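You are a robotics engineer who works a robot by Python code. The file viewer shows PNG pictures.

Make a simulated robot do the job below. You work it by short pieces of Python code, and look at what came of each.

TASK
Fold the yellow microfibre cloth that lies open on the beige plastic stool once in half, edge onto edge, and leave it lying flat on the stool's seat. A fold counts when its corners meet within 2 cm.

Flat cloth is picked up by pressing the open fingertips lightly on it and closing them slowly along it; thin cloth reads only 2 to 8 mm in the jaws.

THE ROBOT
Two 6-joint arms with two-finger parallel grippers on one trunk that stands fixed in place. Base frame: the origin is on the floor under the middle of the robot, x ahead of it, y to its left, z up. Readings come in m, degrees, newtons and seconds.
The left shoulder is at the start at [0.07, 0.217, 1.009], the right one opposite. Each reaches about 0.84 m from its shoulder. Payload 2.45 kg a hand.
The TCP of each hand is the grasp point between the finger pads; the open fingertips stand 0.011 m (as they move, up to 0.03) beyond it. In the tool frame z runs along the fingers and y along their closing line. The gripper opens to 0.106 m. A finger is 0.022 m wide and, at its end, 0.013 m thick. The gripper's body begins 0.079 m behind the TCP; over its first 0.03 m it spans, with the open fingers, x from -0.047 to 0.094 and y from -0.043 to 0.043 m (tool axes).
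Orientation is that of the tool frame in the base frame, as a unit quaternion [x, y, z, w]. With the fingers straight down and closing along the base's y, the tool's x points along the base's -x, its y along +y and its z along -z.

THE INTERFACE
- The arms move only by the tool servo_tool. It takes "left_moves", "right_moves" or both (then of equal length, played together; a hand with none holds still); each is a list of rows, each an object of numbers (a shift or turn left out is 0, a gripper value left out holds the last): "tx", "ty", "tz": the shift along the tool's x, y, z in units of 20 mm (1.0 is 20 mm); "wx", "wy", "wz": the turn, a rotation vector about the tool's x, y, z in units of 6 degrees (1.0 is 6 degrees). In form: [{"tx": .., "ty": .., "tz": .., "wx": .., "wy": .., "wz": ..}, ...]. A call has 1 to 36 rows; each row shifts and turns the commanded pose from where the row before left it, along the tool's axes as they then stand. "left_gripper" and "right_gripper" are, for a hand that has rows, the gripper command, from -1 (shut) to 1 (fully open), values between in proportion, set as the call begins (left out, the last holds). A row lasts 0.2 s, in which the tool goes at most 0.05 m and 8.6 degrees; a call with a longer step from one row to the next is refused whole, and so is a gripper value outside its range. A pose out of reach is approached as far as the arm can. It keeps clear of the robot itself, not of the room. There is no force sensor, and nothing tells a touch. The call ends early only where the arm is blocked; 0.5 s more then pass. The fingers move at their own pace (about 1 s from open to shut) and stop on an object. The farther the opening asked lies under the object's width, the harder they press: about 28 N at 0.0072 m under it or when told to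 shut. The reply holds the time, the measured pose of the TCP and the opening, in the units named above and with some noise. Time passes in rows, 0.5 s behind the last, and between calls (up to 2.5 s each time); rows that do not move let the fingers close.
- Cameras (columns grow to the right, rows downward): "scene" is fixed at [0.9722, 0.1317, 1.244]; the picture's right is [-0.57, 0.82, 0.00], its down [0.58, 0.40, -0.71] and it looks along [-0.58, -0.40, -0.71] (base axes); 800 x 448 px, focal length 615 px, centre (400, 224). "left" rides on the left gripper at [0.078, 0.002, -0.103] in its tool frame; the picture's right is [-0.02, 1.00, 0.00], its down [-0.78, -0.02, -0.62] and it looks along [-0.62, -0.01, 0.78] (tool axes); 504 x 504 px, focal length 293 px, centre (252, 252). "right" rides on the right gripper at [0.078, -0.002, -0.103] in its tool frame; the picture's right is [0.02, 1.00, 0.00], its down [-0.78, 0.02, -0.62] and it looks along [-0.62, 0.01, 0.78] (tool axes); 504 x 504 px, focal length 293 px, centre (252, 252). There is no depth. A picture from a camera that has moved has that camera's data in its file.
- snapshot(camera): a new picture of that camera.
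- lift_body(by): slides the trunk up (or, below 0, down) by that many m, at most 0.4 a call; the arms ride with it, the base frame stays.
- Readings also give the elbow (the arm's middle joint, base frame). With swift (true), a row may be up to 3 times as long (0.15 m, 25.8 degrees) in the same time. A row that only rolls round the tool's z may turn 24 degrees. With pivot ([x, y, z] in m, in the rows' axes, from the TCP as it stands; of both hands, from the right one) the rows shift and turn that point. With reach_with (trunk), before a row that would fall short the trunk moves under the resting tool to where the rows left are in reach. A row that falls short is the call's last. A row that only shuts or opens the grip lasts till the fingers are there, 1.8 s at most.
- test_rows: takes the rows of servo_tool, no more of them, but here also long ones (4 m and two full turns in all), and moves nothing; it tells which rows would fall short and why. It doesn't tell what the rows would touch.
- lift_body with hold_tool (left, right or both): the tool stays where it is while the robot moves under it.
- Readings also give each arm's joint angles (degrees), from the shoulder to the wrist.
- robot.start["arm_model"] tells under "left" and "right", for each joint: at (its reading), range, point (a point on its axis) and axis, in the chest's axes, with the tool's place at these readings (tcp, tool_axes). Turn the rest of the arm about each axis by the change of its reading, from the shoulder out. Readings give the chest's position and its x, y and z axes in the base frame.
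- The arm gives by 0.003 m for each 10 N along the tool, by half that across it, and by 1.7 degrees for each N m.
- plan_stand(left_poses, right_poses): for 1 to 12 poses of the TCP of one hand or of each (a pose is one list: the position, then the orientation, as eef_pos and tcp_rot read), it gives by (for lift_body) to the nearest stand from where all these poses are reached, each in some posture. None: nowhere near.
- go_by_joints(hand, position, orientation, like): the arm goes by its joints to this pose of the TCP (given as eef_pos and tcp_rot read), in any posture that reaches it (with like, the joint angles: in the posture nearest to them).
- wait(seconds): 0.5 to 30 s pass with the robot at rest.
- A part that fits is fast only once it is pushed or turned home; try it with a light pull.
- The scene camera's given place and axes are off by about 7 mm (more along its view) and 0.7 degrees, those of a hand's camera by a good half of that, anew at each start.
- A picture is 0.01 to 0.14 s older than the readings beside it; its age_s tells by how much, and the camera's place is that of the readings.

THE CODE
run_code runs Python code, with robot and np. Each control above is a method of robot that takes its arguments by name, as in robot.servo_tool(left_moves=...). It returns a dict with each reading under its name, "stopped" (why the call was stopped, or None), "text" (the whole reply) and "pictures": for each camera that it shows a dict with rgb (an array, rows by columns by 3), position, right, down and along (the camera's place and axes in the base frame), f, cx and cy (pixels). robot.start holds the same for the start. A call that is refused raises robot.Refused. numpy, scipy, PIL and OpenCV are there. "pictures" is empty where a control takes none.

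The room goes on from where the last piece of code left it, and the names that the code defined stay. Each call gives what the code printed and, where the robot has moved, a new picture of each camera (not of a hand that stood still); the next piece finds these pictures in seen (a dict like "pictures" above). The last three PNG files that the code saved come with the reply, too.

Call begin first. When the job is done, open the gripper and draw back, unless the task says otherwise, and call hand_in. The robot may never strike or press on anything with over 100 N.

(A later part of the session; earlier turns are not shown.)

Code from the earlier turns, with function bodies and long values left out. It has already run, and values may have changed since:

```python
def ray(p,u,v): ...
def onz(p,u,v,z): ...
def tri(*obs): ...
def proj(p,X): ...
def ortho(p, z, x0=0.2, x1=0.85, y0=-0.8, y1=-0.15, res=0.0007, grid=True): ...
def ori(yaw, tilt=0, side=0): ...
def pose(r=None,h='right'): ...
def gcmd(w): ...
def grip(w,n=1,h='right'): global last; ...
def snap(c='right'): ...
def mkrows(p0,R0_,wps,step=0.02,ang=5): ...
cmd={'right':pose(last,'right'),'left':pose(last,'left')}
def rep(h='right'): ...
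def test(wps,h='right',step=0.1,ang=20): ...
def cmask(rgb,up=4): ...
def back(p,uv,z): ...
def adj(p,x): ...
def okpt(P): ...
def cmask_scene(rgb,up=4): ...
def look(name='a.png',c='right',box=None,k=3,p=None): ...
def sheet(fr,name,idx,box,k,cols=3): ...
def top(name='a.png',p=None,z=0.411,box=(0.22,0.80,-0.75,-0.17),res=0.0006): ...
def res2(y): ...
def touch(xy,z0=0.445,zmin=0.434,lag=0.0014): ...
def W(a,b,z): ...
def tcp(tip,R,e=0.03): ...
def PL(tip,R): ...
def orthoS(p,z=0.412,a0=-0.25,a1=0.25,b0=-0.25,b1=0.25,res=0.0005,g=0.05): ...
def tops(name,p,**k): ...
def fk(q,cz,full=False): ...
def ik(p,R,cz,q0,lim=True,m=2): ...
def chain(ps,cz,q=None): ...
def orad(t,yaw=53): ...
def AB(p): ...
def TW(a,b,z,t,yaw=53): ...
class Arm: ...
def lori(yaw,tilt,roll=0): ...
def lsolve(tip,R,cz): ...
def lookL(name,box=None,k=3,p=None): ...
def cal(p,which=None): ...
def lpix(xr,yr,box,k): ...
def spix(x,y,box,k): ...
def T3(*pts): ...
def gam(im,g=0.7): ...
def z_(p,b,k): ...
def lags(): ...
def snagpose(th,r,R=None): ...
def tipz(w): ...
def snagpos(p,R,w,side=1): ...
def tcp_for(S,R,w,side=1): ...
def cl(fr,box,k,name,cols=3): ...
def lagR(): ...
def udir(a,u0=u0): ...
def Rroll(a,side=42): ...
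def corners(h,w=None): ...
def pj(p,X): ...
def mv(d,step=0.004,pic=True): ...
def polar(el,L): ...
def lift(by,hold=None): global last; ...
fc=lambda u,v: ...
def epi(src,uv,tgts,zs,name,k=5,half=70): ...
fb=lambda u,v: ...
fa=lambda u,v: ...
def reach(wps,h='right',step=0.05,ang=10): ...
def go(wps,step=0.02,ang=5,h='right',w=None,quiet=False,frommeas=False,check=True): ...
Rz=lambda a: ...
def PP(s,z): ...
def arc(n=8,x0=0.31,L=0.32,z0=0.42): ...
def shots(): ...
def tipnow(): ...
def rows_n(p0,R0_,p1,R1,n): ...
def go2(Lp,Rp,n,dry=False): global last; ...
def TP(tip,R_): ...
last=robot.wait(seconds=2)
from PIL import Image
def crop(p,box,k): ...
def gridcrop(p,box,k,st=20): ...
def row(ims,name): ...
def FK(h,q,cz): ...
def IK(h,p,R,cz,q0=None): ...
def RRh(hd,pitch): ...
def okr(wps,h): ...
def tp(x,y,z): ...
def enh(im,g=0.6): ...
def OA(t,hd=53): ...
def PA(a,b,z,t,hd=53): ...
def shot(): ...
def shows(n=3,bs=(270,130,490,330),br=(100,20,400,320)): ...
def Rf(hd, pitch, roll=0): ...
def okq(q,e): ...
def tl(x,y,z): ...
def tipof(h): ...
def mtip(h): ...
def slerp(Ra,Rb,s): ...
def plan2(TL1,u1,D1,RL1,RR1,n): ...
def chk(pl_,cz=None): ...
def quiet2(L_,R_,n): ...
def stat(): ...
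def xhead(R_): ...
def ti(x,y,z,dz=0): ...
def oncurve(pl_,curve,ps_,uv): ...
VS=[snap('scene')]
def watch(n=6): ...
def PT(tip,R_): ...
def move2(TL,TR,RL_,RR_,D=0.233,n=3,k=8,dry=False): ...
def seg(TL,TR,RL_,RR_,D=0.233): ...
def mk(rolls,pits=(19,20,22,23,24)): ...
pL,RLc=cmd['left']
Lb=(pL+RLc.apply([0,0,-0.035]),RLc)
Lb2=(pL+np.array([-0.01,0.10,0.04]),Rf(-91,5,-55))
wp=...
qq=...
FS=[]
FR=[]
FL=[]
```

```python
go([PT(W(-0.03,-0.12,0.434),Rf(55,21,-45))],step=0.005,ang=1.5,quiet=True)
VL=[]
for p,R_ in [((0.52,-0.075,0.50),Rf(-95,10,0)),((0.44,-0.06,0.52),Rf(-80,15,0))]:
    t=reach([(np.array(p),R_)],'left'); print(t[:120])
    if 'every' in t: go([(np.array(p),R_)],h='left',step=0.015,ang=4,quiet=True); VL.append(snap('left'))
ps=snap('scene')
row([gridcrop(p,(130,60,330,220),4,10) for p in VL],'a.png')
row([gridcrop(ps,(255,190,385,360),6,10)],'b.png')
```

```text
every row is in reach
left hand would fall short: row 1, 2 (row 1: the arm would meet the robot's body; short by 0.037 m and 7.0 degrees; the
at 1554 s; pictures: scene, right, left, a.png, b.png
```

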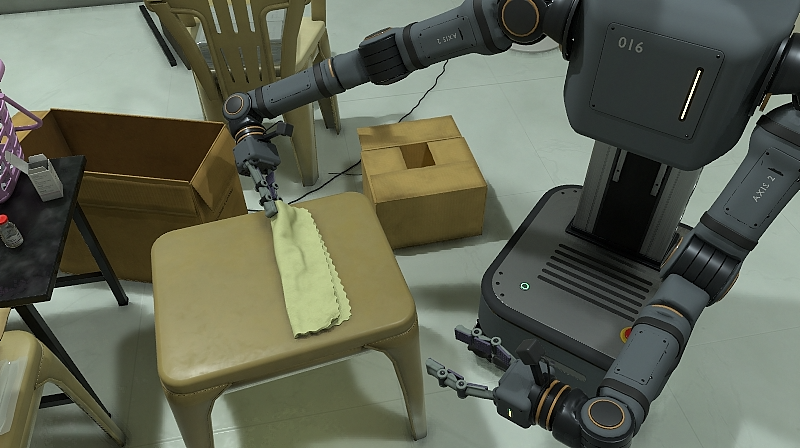

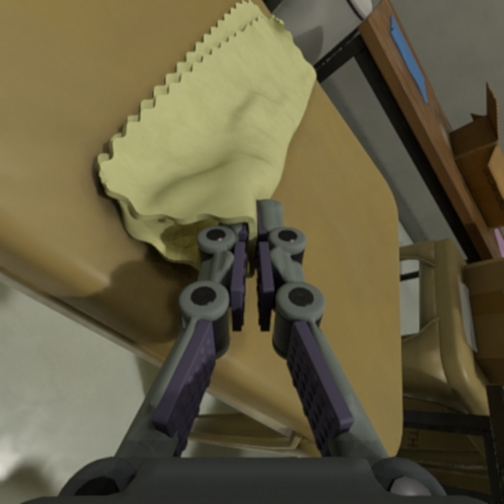

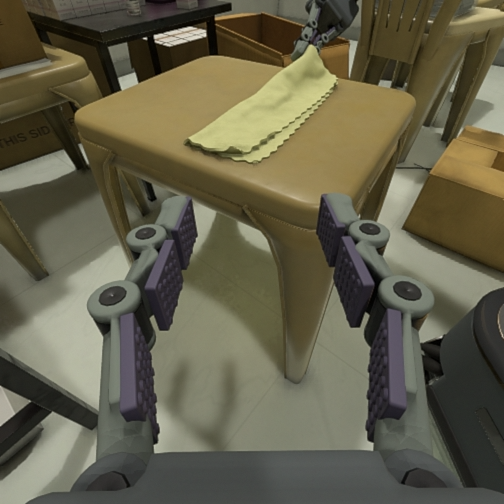

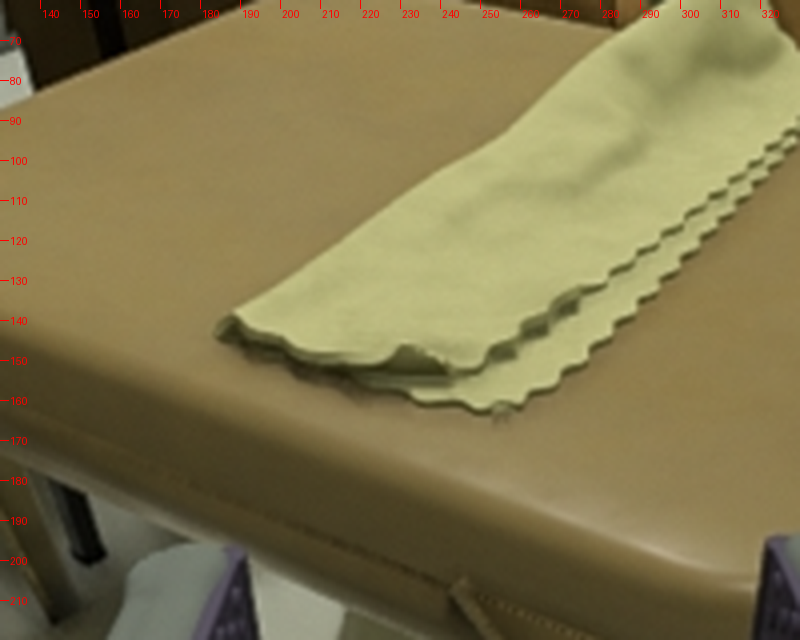

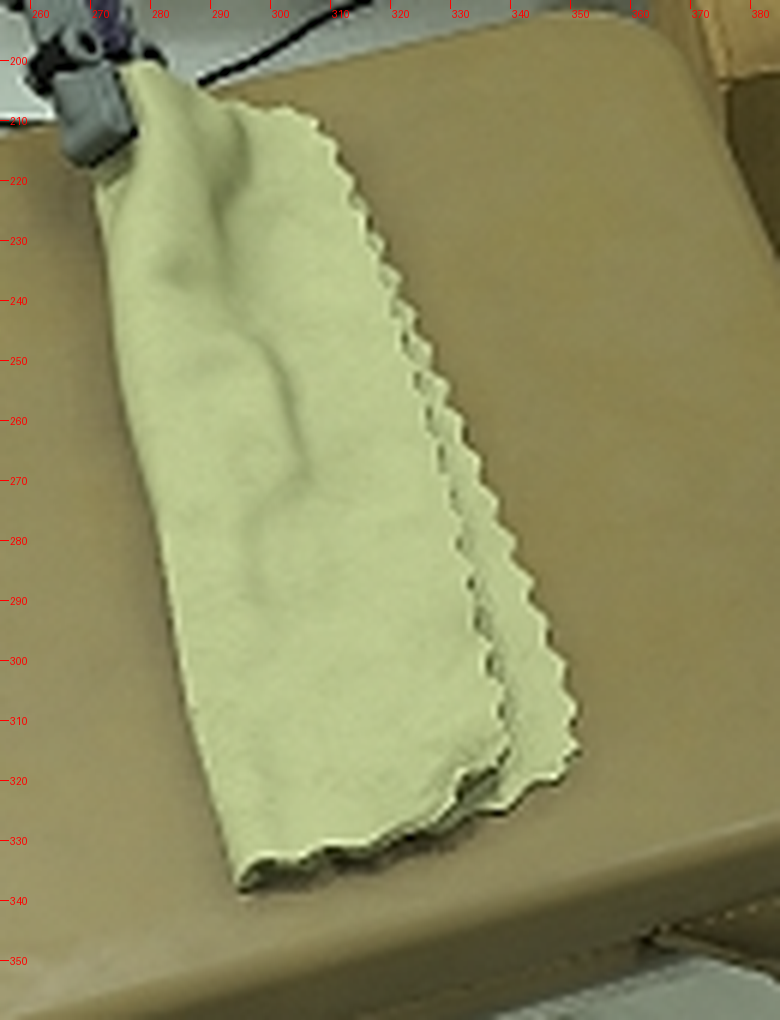

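```python
cs=cal(ps,'scene')
for n,s,l in [('K4',(350,317),(255,163)),('K3',(337,317),(240,151)),('fold',(294,337),(185,143))]:
    X_,rs=tri((cs,*s),(VL[0],*l)); print(n,X_.round(4),AB(X_),np.round(rs,4),AB(onz(cs,*s,0.414)))
go([(np.array([0.48,0.08,0.56]),Rf(-85,-10,0)),(np.array([0.45,0.14,0.56]),Rf(-75,-45,0))],h='left',step=0.015,ang=4,quiet=True)
wps=[PT(W(-0.04,-0.09,0.49),Rf(58,21,-60)),PT(W(-0.06,-0.02,0.58),Rf(66,20,-75)),PT(W(-0.09,0.07,0.67),Rf(75,20,-82))]
print(reach(wps,'right'))
go(wps,step=0.008,ang=2,quiet=True)
lift(0.087)
wps=[(np.array([0.48,-0.17,0.90]),Rf(80,24,-85)),(np.array([0.50,-0.02,0.98]),Rf(80,26,-85))]
go(wps,step=0.008,ang=2)
RLg=Rf(-80,-66,-40)
go([tl(0,0.0,-0.06)],h='left',step=0.012,ang=4,quiet=True)
robot.wait(seconds=20); shot()
row([gridcrop(FS[-1],(450,40,680,340),3),gridcrop(FL[-1],(130,40,380,300),3)],'a.png')
```

```text
K4 [ 0.5016 -0.2941  0.4097] [-0.0995  0.1265] [0.0014 0.0014] [-0.0982  0.1312]
K3 [ 0.5182 -0.3079  0.4182] [-0.078   0.1255] [0.0015 0.0015] [-0.0777  0.124 ]
fold [ 0.5862 -0.3441  0.4132] [-0.0019  0.1374] [0.0011 0.0011] [-0.0014  0.1394]
right hand would fall short: row 4, 6 (row 4: joint 4 at its end (1 is at the shoulder); short by 0.04 m and 6.0 degrees; the last pose is in reach with the trunk moved by 0.05 m; with reach_with the robot looks for a place from which the rows are in reach)
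Traceback (most recent call last):
  File "code228", line 7, in <module>
    go(wps,step=0.008,ang=2,quiet=True)
    ~~^^^^^^^^^^^^^^^^^^^^^^^^^^^^^^^^^
  File "code99", line 11, in go
    if 'every row is in reach' not in t: raise RuntimeError(t)
                                         ^^^^^^^^^^^^^^^^^^^^^
RuntimeError: right hand would fall short: row 10, 12, 14 (row 10: joint 4 at its end (1 is at the shoulder); short by 0.013 m and 2.0 degrees; the last pose is in reach with the trunk moved by 0.05 m; with reach_with the robot looks for a place from which the rows are in reach)
at 1559 s; pictures: scene, left
```

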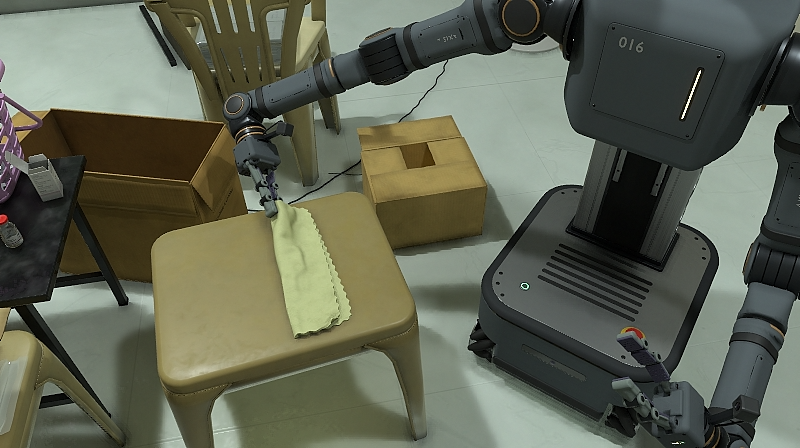

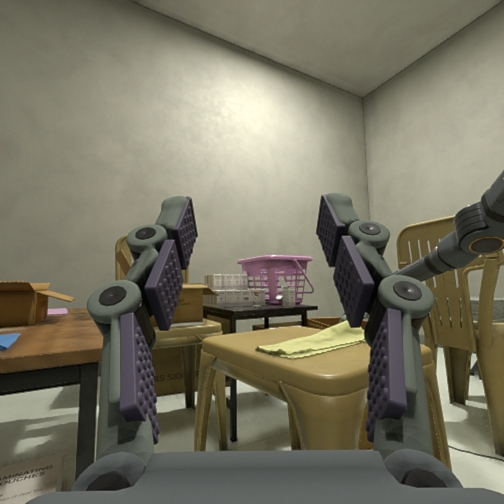

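```python
lift(0.087)
wps=[PT(W(-0.04,-0.05,0.57),Rf(64,30,-62)),PT(W(-0.07,0.05,0.66),Rf(76,28,-78)),(np.array([0.48,-0.24,0.78]),Rf(80,25,-85)),(np.array([0.49,-0.13,0.91]),Rf(80,24,-85)),(np.array([0.50,-0.02,0.98]),Rf(80,26,-85))]
t=reach(wps,'right'); print(t)
if 'every' in t:
    go(wps,step=0.008,ang=2)
    RLg=Rf(-80,-66,-40)
    go([tl(0,0.0,-0.06)],h='left',step=0.012,ang=4,quiet=True)
    robot.wait(seconds=20); shot()
    row([gridcrop(FS[-1],(450,40,680,340),3),gridcrop(FL[-1],(130,40,380,300),3)],'a.png')
```

```text
lifted 0.08310000000000006 None
left pos [0.4496 0.1381 0.6469] err [-0.4 -1.9  3.8] rot err [-0.2  0.2  0.5] w 0.0596 J [-0.1, 10.1, 0.0, 77.0, 147.1, -89.9, 71.7] elb [0.1005, 0.2678, 0.5942] chest 0.8866 stop None
right pos [ 0.3926 -0.5593  0.5382] err [-0.1587 -3.5759 10.349 ] rot err [-0.1 -0.3  0.3] w 0.0023 J [5.8, 60.2, 0.0, 32.5, 132.2, -97.1, 18.7] elb [0.1163, -0.475, 0.7454] chest 0.8866 stop None
every row is in reach
right pos [ 0.4945 -0.0208  0.9884] err [-5.5 -0.8  8.4] rot err [-0.4 -0.5  0.2] w 0.0023 J [63.2, -0.8, 0.0, 102.5, 72.6, -113.0, 78.8] elb [0.3485, -0.2135, 0.7811] chest 0.8888 stop None
at 1606 s; pictures: scene, right, left, a.png
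```

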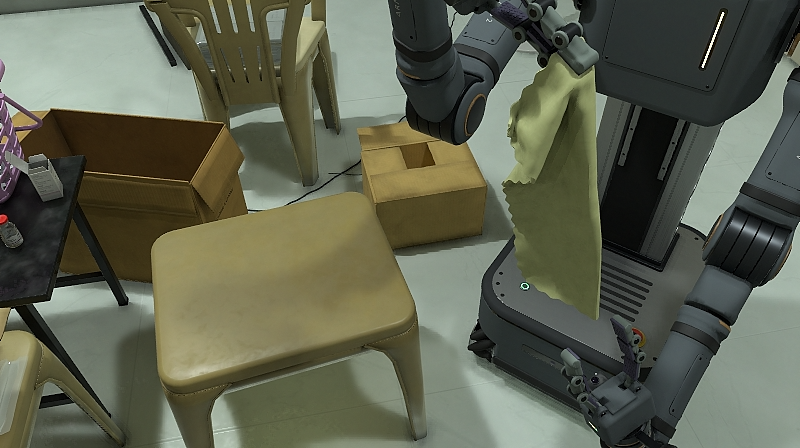

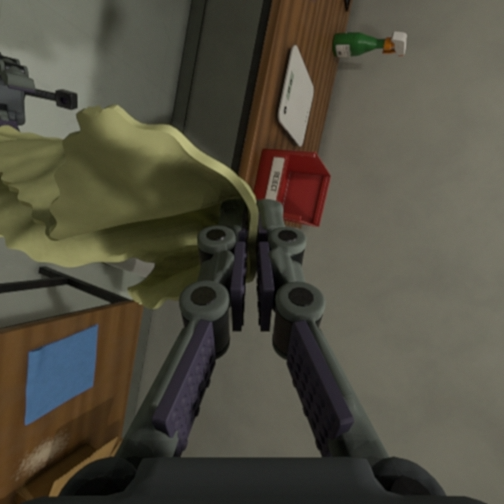

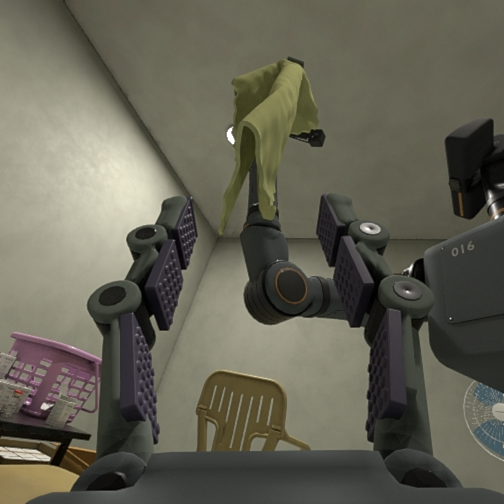

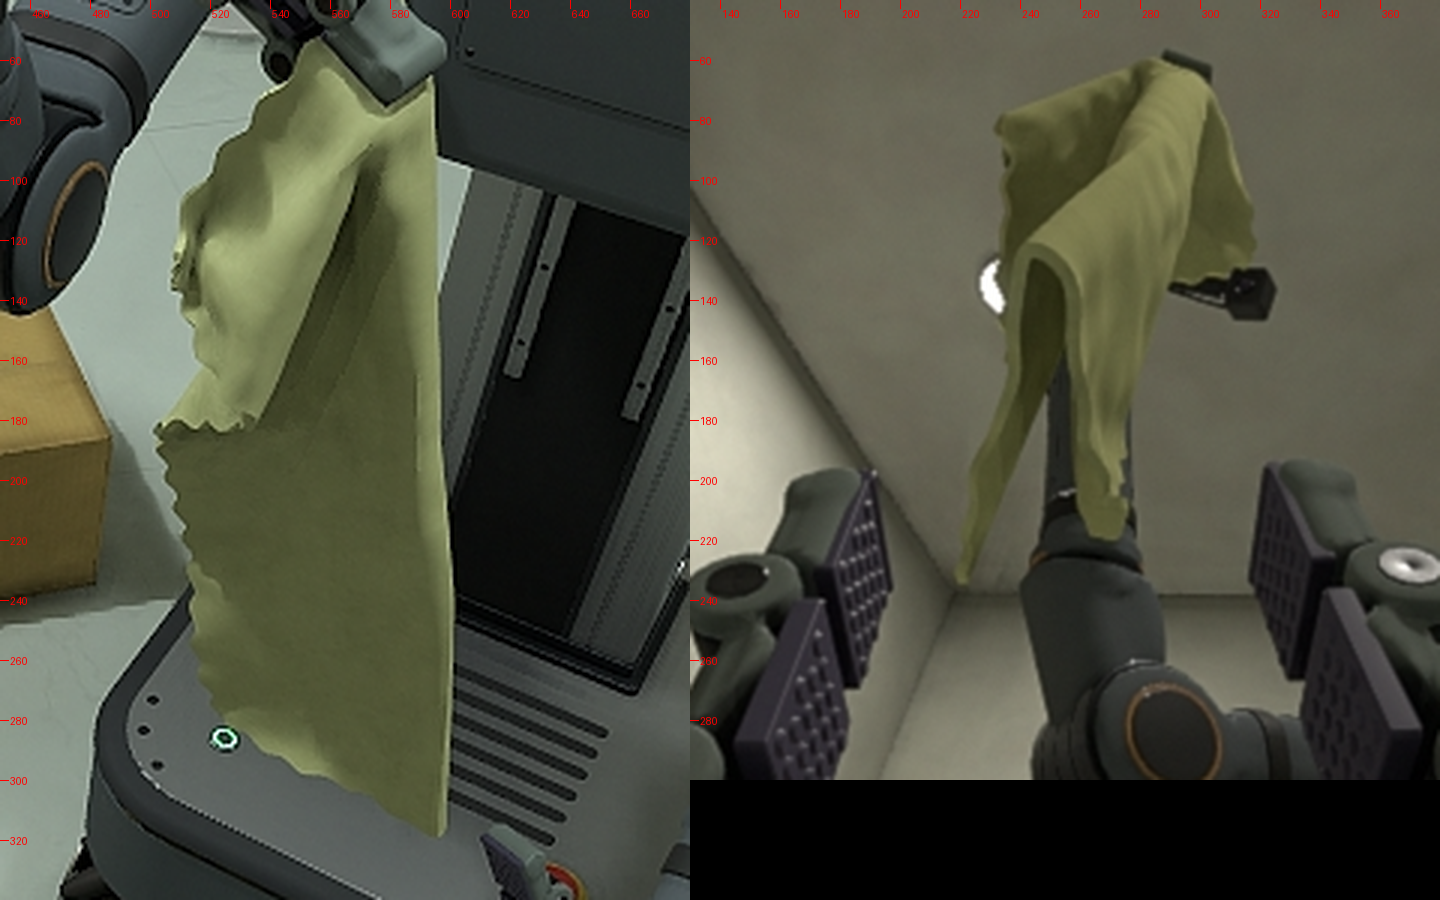

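```python
robot.wait(seconds=8)
go([tl(0.0,-0.025,-0.055)],h='left',step=0.012,ang=4,quiet=True)
VL=[snap('left')];VS=[snap('scene')]
go([tl(0.0,0.025,-0.055)],h='left',step=0.02,ang=4,quiet=True)
VL.append(snap('left'));VS.append(snap('scene'))
row([gridcrop(VL[0],(220,100,360,260),5,10),gridcrop(VL[1],(150,100,290,260),5,10)],'a.png')
row([gridcrop(p,(495,250,625,330),6,10) for p in VS],'b.png')
```

```text
Traceback (most recent call last):
  File "code230", line 2, in <module>
    go([tl(0.0,-0.025,-0.055)],h='left',step=0.012,ang=4,quiet=True)
    ~~^^^^^^^^^^^^^^^^^^^^^^^^^^^^^^^^^^^^^^^^^^^^^^^^^^^^^^^^^^^^^^
  File "code99", line 11, in go
    if 'every row is in reach' not in t: raise RuntimeError(t)
                                         ^^^^^^^^^^^^^^^^^^^^^
RuntimeError: left hand would fall short: row 2, 3 (row 2: joint 5 at its end (1 is at the shoulder); short by 0.009 m and 0.0 degrees; the last pose is in reach with the trunk moved by -0.1 m; with reach_with the robot looks for a place from which the rows are in reach)
at 1614 s; pictures: scene
```

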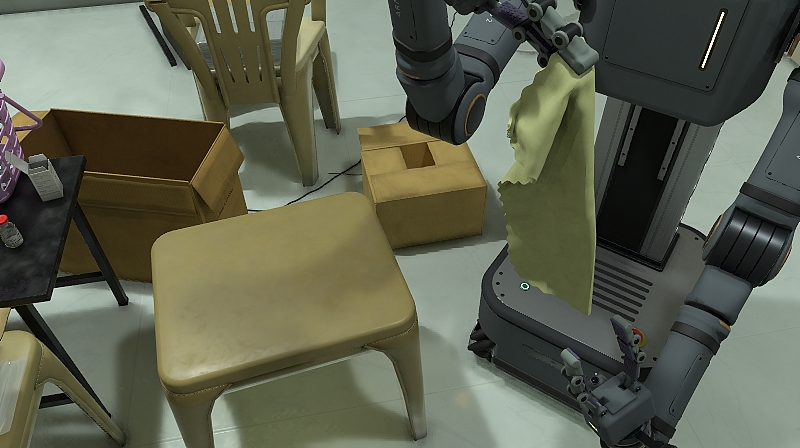

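```python
go([tl(0.0,-0.005,-0.05)],h='left',step=0.012,ang=4,quiet=True)
VL=[snap('left')];VS=[snap('scene')]
go([tl(0.0,0.04,-0.05)],h='left',step=0.02,ang=4,quiet=True)
VL.append(snap('left'));VS.append(snap('scene'))
row([gridcrop(VL[0],(190,100,330,260),5,10),gridcrop(VL[1],(130,100,270,260),5,10)],'a.png')
row([gridcrop(p,(495,250,625,330),6,10) for p in VS],'b.png')
```

```text
at 1617 s; pictures: scene, left, a.png, b.png
```

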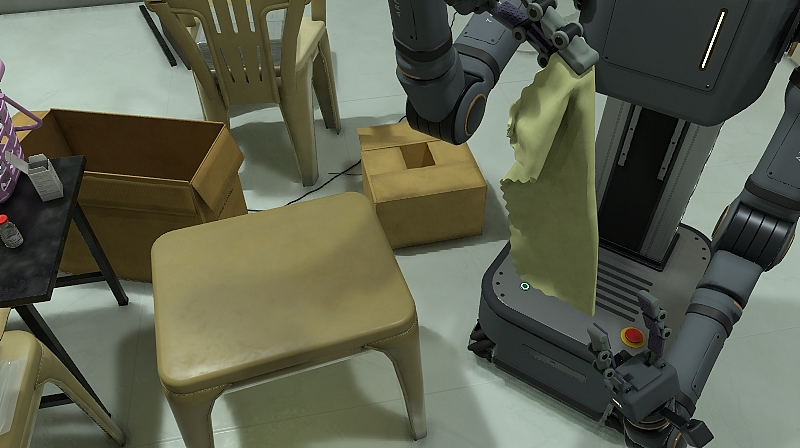

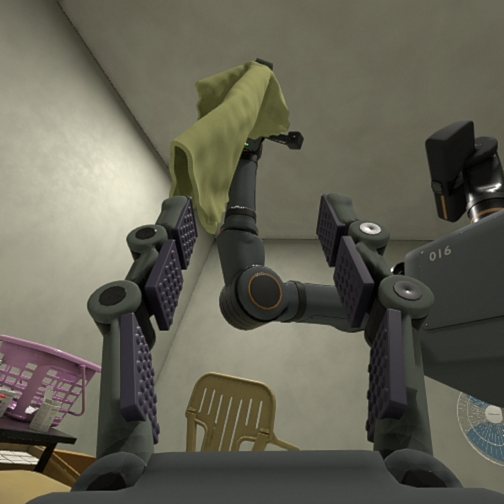

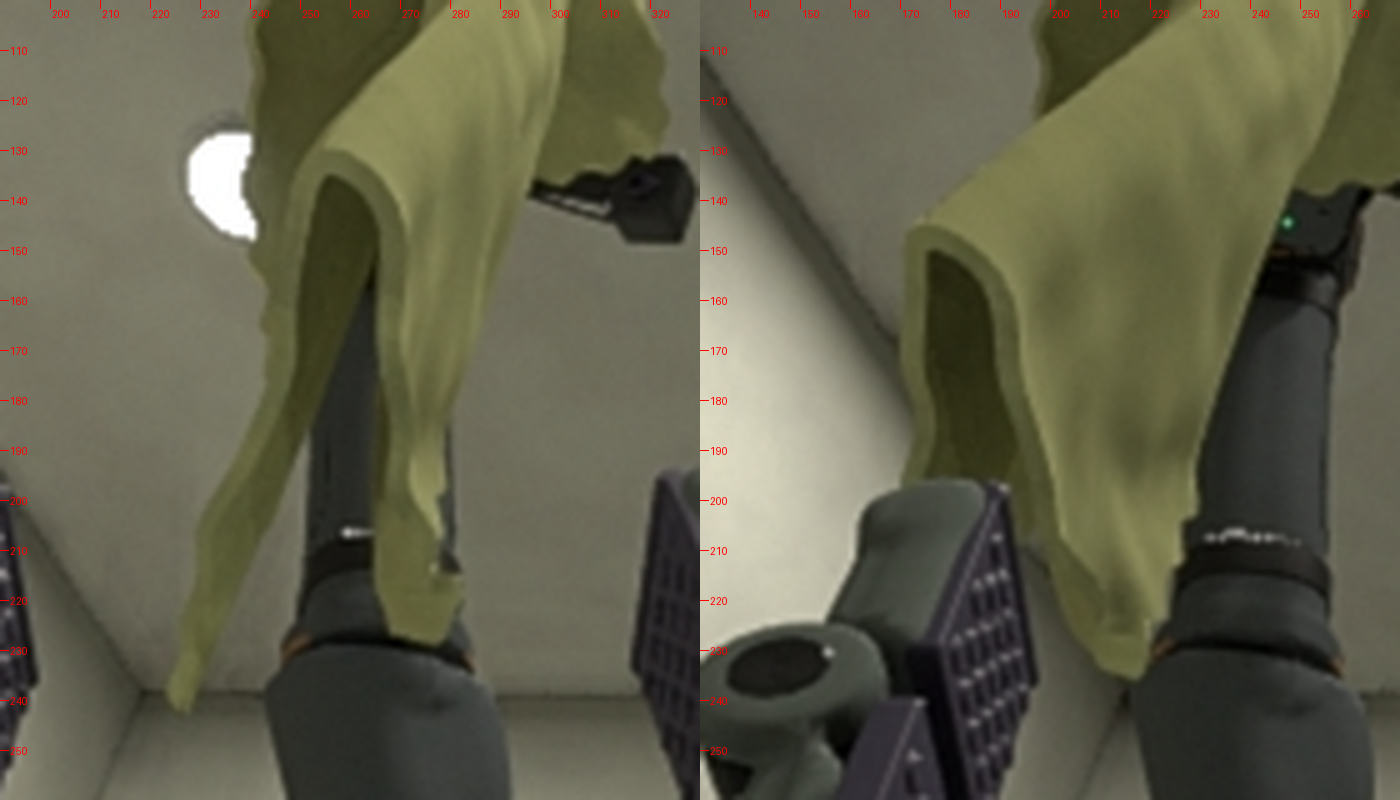

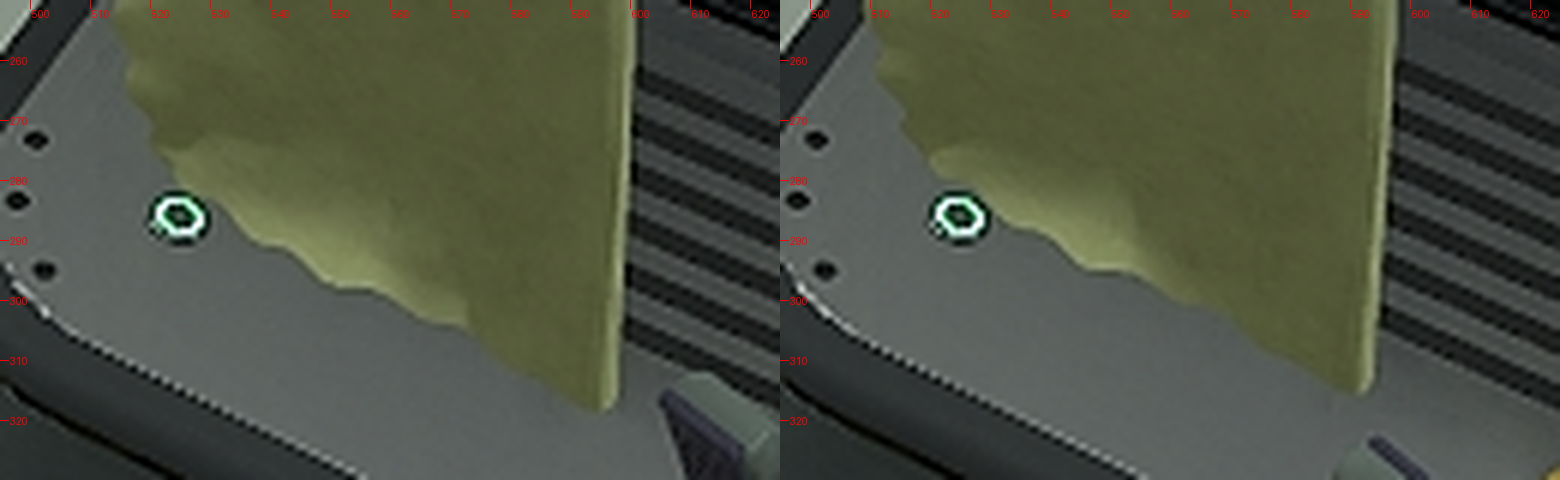

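```python
s0,s1=cal(VS[0],'scene'),cal(VS[1],'scene')
A0=tri((VL[0],255,131),(s0,596,317)); A1=tri((VL[1],175,146),(s1,592,314)); K4_=tri((VL[0],226,241),(s0,525,280))
K3_=tri((VL[0],274,228),(VL[1],215,234)); K3e=tri((VL[0],272,200),(VL[1],203,208)); Al=tri((VL[0],255,131),(VL[1],175,146)); s2_=tri((VL[0],231,204),(s0,552,298))
for n,v in [('A0',A0),('A1',A1),('Al',Al),('K4',K4_),('s2',s2_),('K3',K3_),('K3e',K3e)]: print(n,v[0].round(4),np.round(v[1],4))
```

```text
A0 [0.5294 0.0815 0.7202] [0.004 0.004]
A1 [0.528  0.0749 0.7192] [0.0025 0.0025]
Al [0.5258 0.0897 0.7106] [0.003 0.003]
K4 [ 0.5065 -0.0091  0.6996] [0.004 0.004]
s2 [0.5192 0.0291 0.7059] [0.0038 0.0038]
K3 [0.4772 0.0254 0.7098] [0.0014 0.0014]
K3e [0.4952 0.0573 0.7037] [0.0017 0.0017]
at 1617 s; pictures: none, as the robot has not moved
```

```python
print(tipz if not callable(tipz) else [round(float(tipz(w)),4) for w in (0.1,0.08,0.06,0.04,0.01)])
AP=np.array([0.528,0.078,0.718]); bis=np.array([np.cos(np.radians(243)),np.sin(np.radians(243)),0])
def Rroll_to(hd,pit,ydir):
    ro=max(np.arange(-90,120,1.0),key=lambda r_:Rf(hd,pit,r_).apply([0,1,0])@ydir); return Rf(hd,pit,ro),ro
for hd,pit in [(-85,-60),(-95,-60),(-90,-66),(-80,-68)]:
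    Rn,ro=Rroll_to(hd,pit,bis); s=f'{hd},{pit},{ro} y={Rn.apply([0,1,0]).round(2)}'
    for w,d in [(0.1,-0.03),(0.1,0.012),(0.0,0.024)]:
        tz=0.013 if w>0.09 else 0.03
        p=AP+Rn.apply([0,w/2-(0.012 if w>0 else 0),d-tz])
        q,e,P=IK('left',p,Rn,0.889,np.array([18,-6,0,50,148,-100,30.])); s+=f' {okq(q,e)} {q.round(0)[[1,3,5,6]]}'
    print(s)
```

```text
[0.0133, 0.0209, 0.0286, 0.03, 0.03]
-85,-60,54.0 y=[-0.52 -0.75 -0.4 ] True [  -4.   45. -105.   18.] True [ -7.  57. -98.  21.] True [ -3.  54. -98.  23.]
-95,-60,65.0 y=[-0.49 -0.75 -0.45] False [  -4.   31. -114.   11.] True [  -6.   48. -105.   17.] True [  -3.   46. -105.   19.]
-90,-66,61.0 y=[-0.48 -0.8  -0.36] True [  -6.   31. -114.   11.] True [  -9.   48. -104.   16.] True [  -5.   46. -104.   18.]
-80,-68,51.0 y=[-0.49 -0.82 -0.29] True [  -8.   40. -108.   14.] False [-10.  53. -99.  18.] True [  -6.   51. -100.   20.]
at 1617 s; pictures: none, as the robot has not moved
```

```python
RLw,ro=Rroll_to(-90,-61,bis); print(ro)
def tw(w,g,d,x=0): return (AP+RLw.apply([x,w/2-g,d-float(tipz(w))]),RLw)
wps=[tw(0.1,0.012,-0.03),tw(0.1,0.012,0.036)]
t=reach([tl(0,0.03,-0.06)]+wps,'left'); print(t)
fr=[];fs=[]
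if 'every' in t:
    go([tl(0,0.03,-0.06),wps[0]],h='left',step=0.012,ang=5,quiet=True,w=0.1)
    fr.append(snap('left')); fs.append(snap('scene'))
    go([wps[1]],h='left',step=0.006,quiet=True); fr.append(snap('left')); fs.append(snap('scene'))
    rep('left')
    row([gridcrop(p,(100,80,420,340),2) for p in fr],'a.png')
    row([gridcrop(p,(480,220,660,380),4,10) for p in fs],'b.png')
```

```text
60.0
every row is in reach
left pos [0.5091 0.0382 0.7257] err [ 0.1    -0.0099  3.7969] rot err [-0.3  0.1  0.5] w 0.0995 J [19.1, -8.9, 0.0, 61.2, 142.7, -95.9, 21.2] elb [0.1919, 0.1685, 0.6194] chest 0.8888 stop None
at 1625 s; pictures: scene, left, a.png, b.png
```

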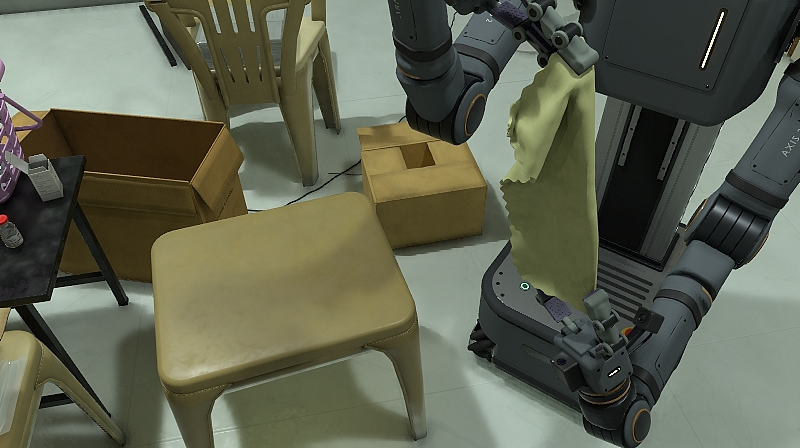

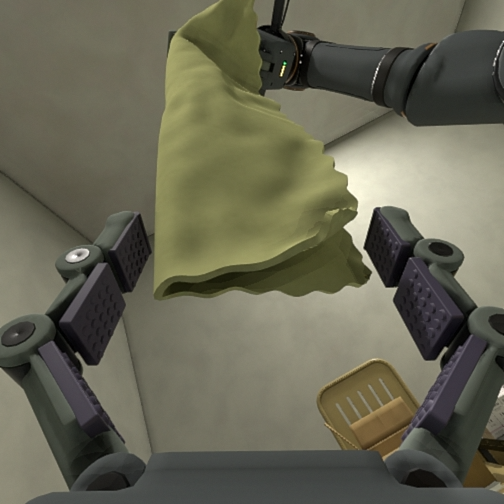

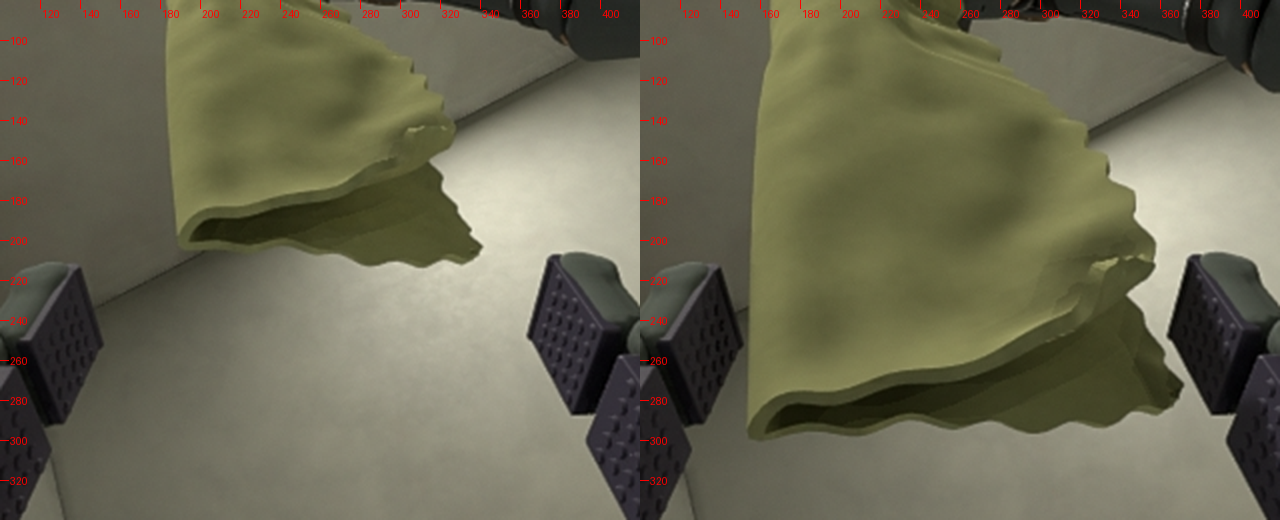

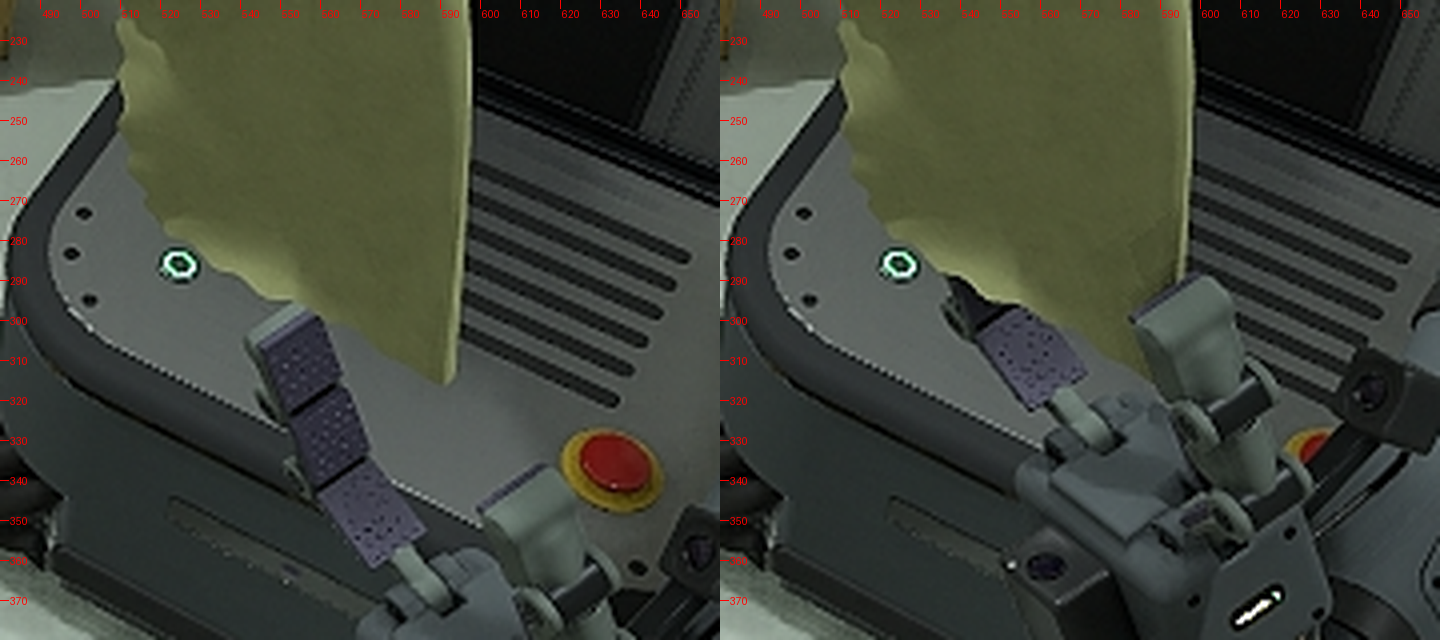

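```python
fr=[];fs=[]
for w,g,d in [(0.085,0.008,0.036),(0.07,0.005,0.035),(0.055,0.003,0.033),(0.04,0.002,0.030)]:
    go([tw(w,g,d,-0.001)],h='left',step=0.004,quiet=True,w=w); fr.append(snap('left')); fs.append(snap('scene'))
rep('left')
row([gridcrop(p,(140,140,380,340),2) for p in fr],'a.png')
row([gridcrop(p,(500,220,660,360),3,10) for p in fs],'b.png')
```

```text
left pos [0.5208 0.0644 0.7146] err [0.934  0.4713 4.3998] rot err [-0.2  0.3  0.5] w 0.0396 J [22.4, -5.5, 0.0, 54.8, 145.7, -99.2, 20.6] elb [0.2085, 0.188, 0.6251] chest 0.8888 stop None
at 1630 s; pictures: scene, left, a.png, b.png
```

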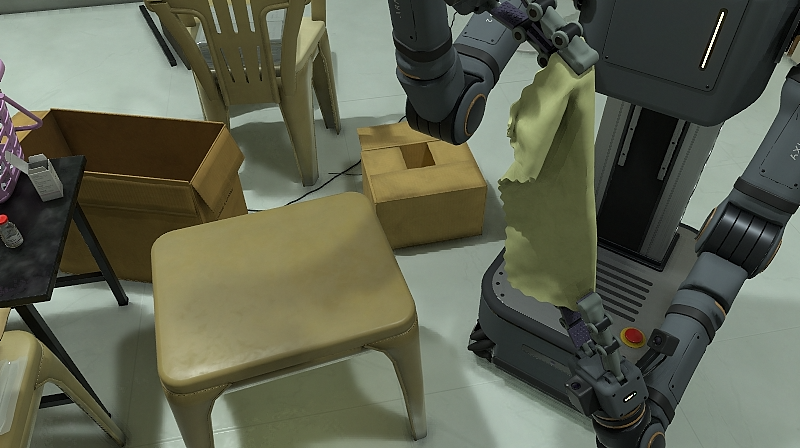

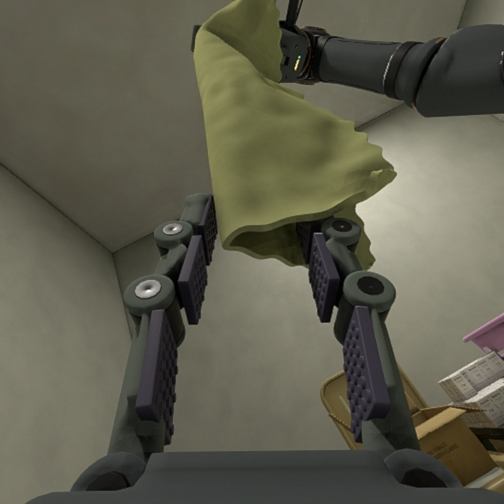

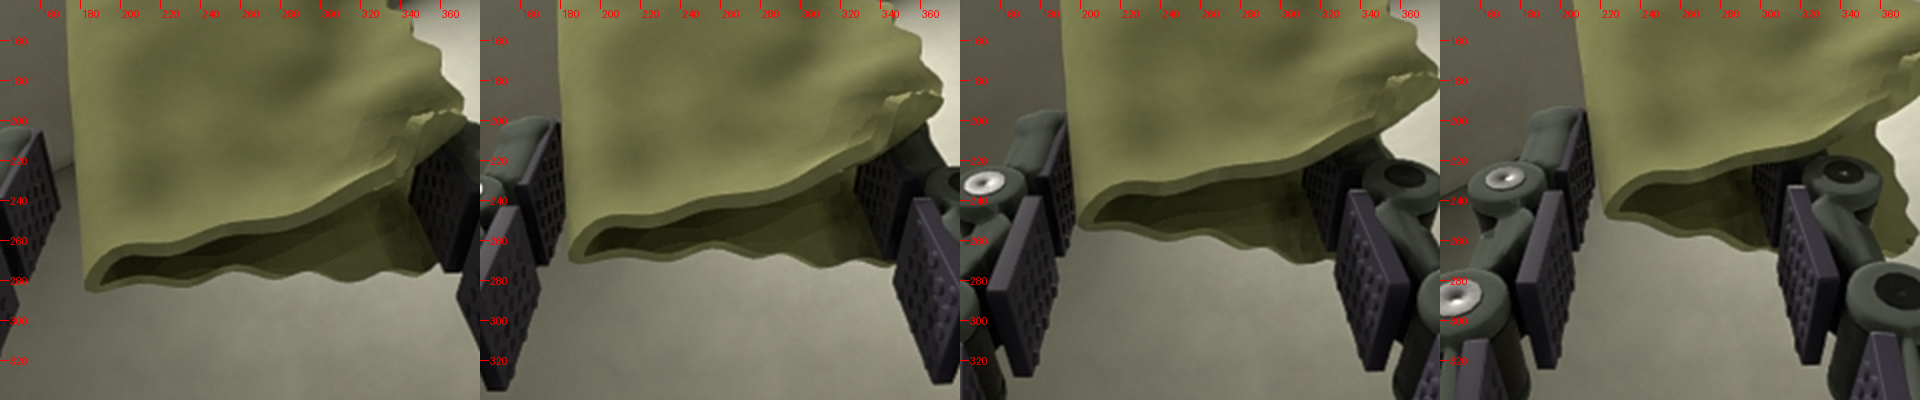

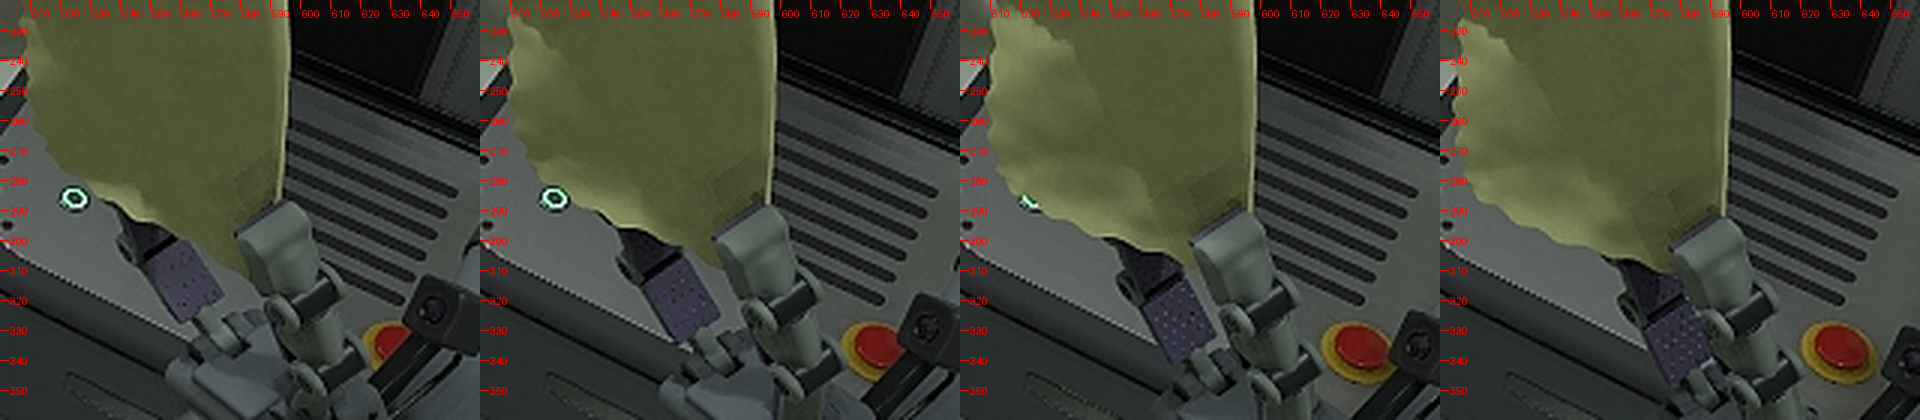

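```python
fr=[];fs=[]
for w,g,d in [(0.028,0.001,0.030),(0.018,0.0,0.030),(0.009,0.0,0.030)]:
    go([tw(w,g,d,-0.002)],h='left',step=0.003,quiet=True,w=w); fr.append(snap('left')); fs.append(snap('scene'))
grip(0.0015,2,'left'); print(last['left_gripper_width'],watch(4)); fr.append(snap('left')); fs.append(snap('scene'))
row([gridcrop(p,(170,130,350,320),3,10) for p in fr[1:]],'a.png')
row([gridcrop(p,(500,220,660,360),3,10) for p in fs],'b.png')
```

```text
0.0016 [0.0051, 0.0028, 0.0025, 0.0039]
at 1638 s; pictures: scene, left, a.png, b.png
```

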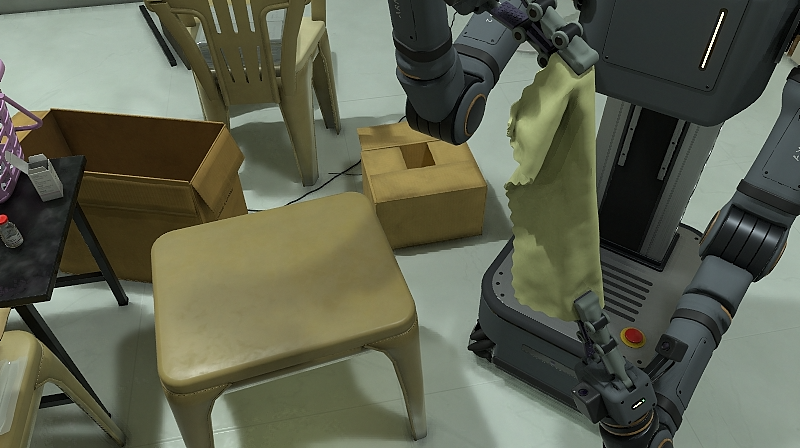

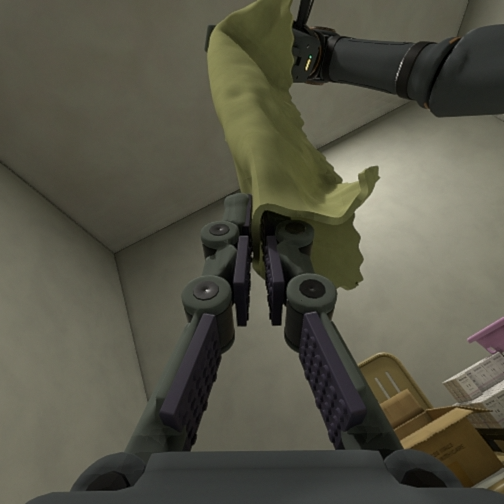

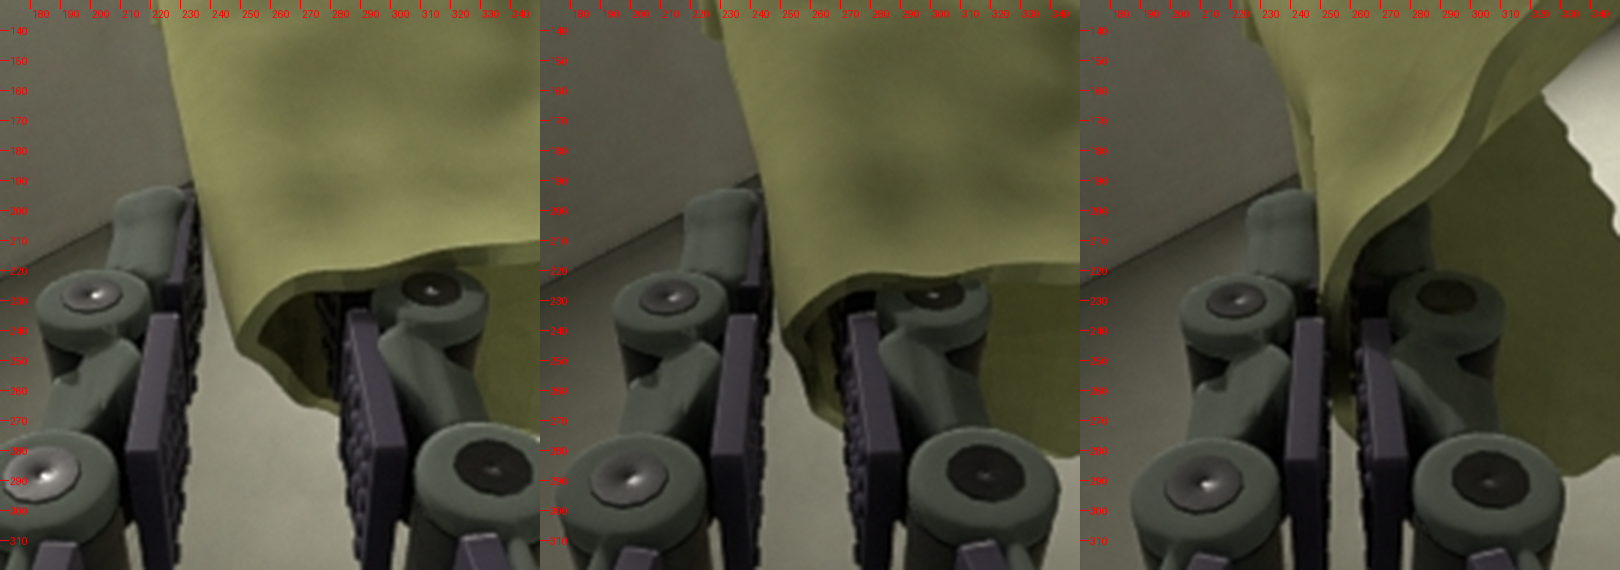

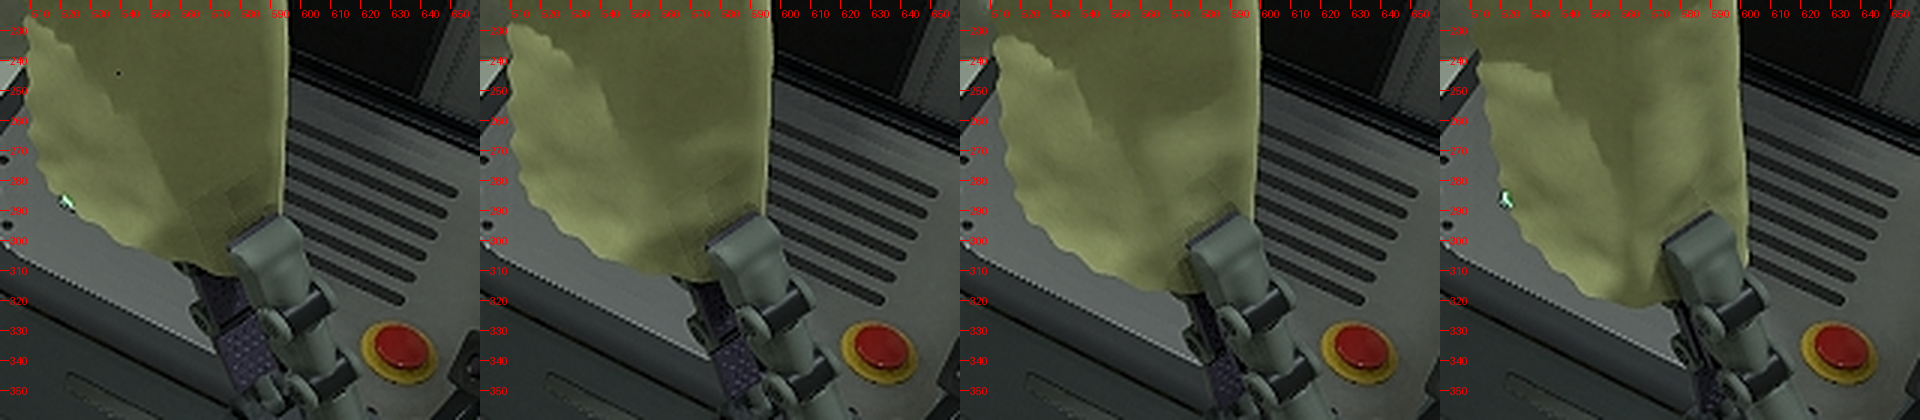

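```python
grip(0.009,2,'left'); f0=snap('left')
grip(0.003,2,'left'); print(last['left_gripper_width'],watch(4)); f1=snap('left'); s1=snap('scene')
row([gridcrop(f0,(170,130,400,320),3,10),gridcrop(f1,(170,130,400,320),3,10),gridcrop(s1,(500,220,660,360),3,10)],'a.png'); stat()
```

```text
0.0025 [0.0025, 0.0025, 0.0025, 0.0025]
D 0.2367 cmdD 0.2322 w 0.0025 0.0023 None
at 1645 s; pictures: scene, a.png
```

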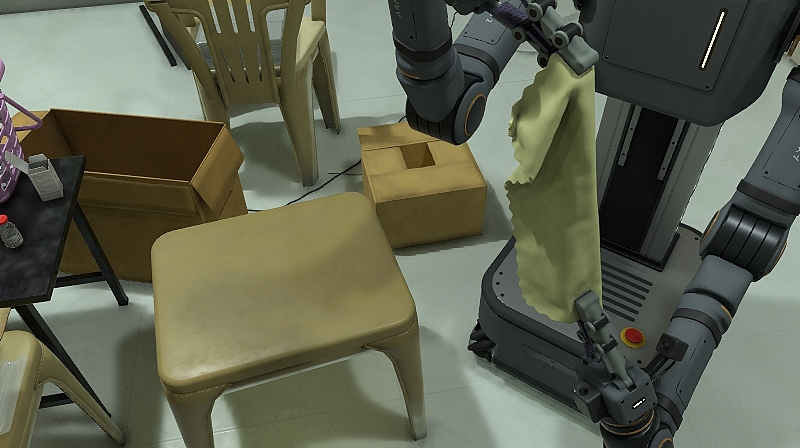

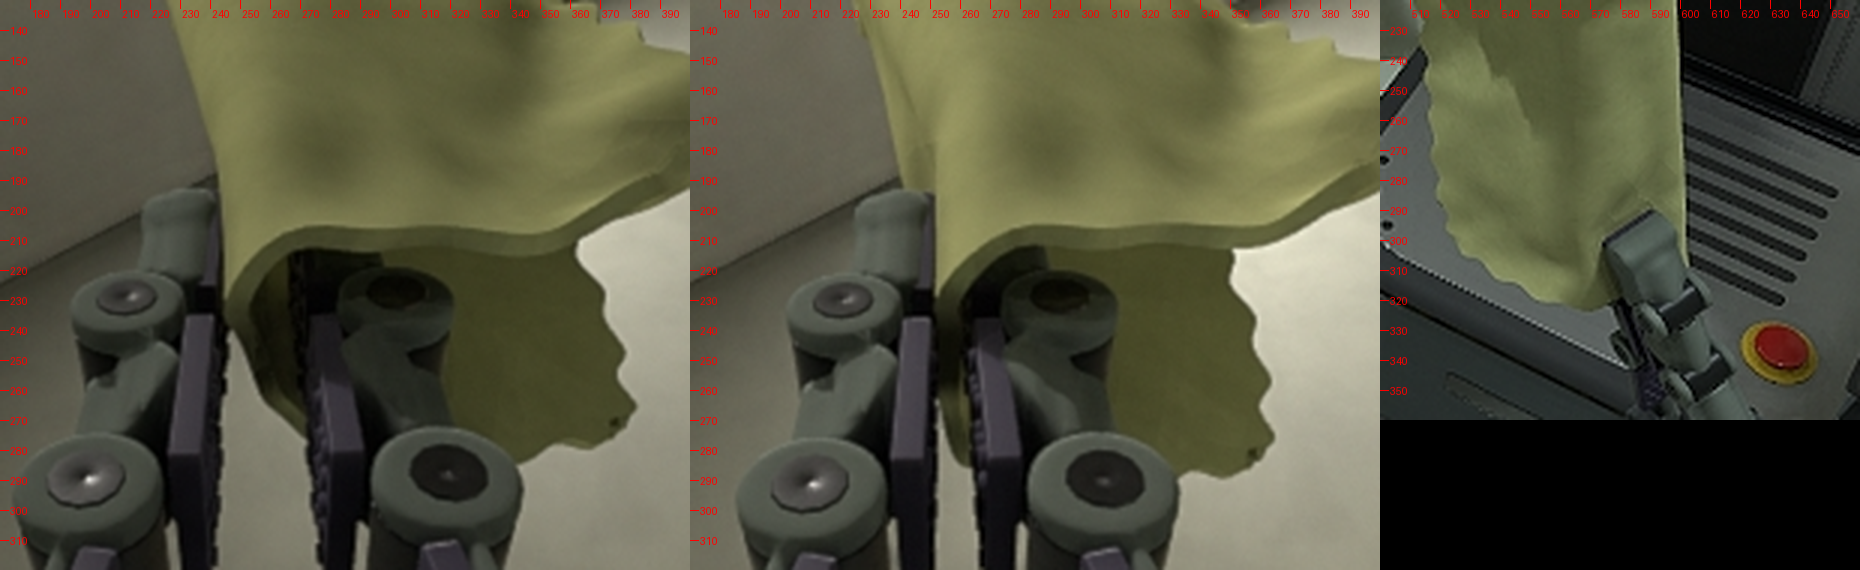

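```python
stat()
```

```text
D 0.2367 cmdD 0.2322 w 0.0025 0.0023 None
at 1645 s; pictures: none, as the robot has not moved
```

```python
rep('left');rep('right');shot()
print(tipof('left'),tipof('right'))
row([Image.fromarray(FS[-1]['rgb']).resize((1600,896))],'a.png')
row([Image.fromarray(FL[-1]['rgb']).resize((756,756)),Image.fromarray(FR[-1]['rgb']).resize((756,756))],'b.png')
print(watch(4))
```

```text
left pos [0.5288 0.0741 0.7202] err [1.3179 0.3831 4.5742] rot err [-0.3  0.4  0.7] w 0.0025 J [23.3, -4.3, 0.0, 54.6, 146.9, -98.8, 21.6] elb [0.216, 0.194, 0.6258] chest 0.8877 stop None
right pos [ 0.4943 -0.0209  0.9882] err [-5.7 -0.9  8.2] rot err [-0.4 -0.5  0.2] w 0.0023 J [63.1, -0.9, 0.0, 102.6, 72.6, -113.1, 79.0] elb [0.3493, -0.2139, 0.7812] chest 0.8877 stop None
[0.5275 0.0592 0.7419] [0.5047 0.0066 0.9668]
[0.0025, 0.0025, 0.0025, 0.0025]
at 1647 s; pictures: scene, a.png, b.png
```

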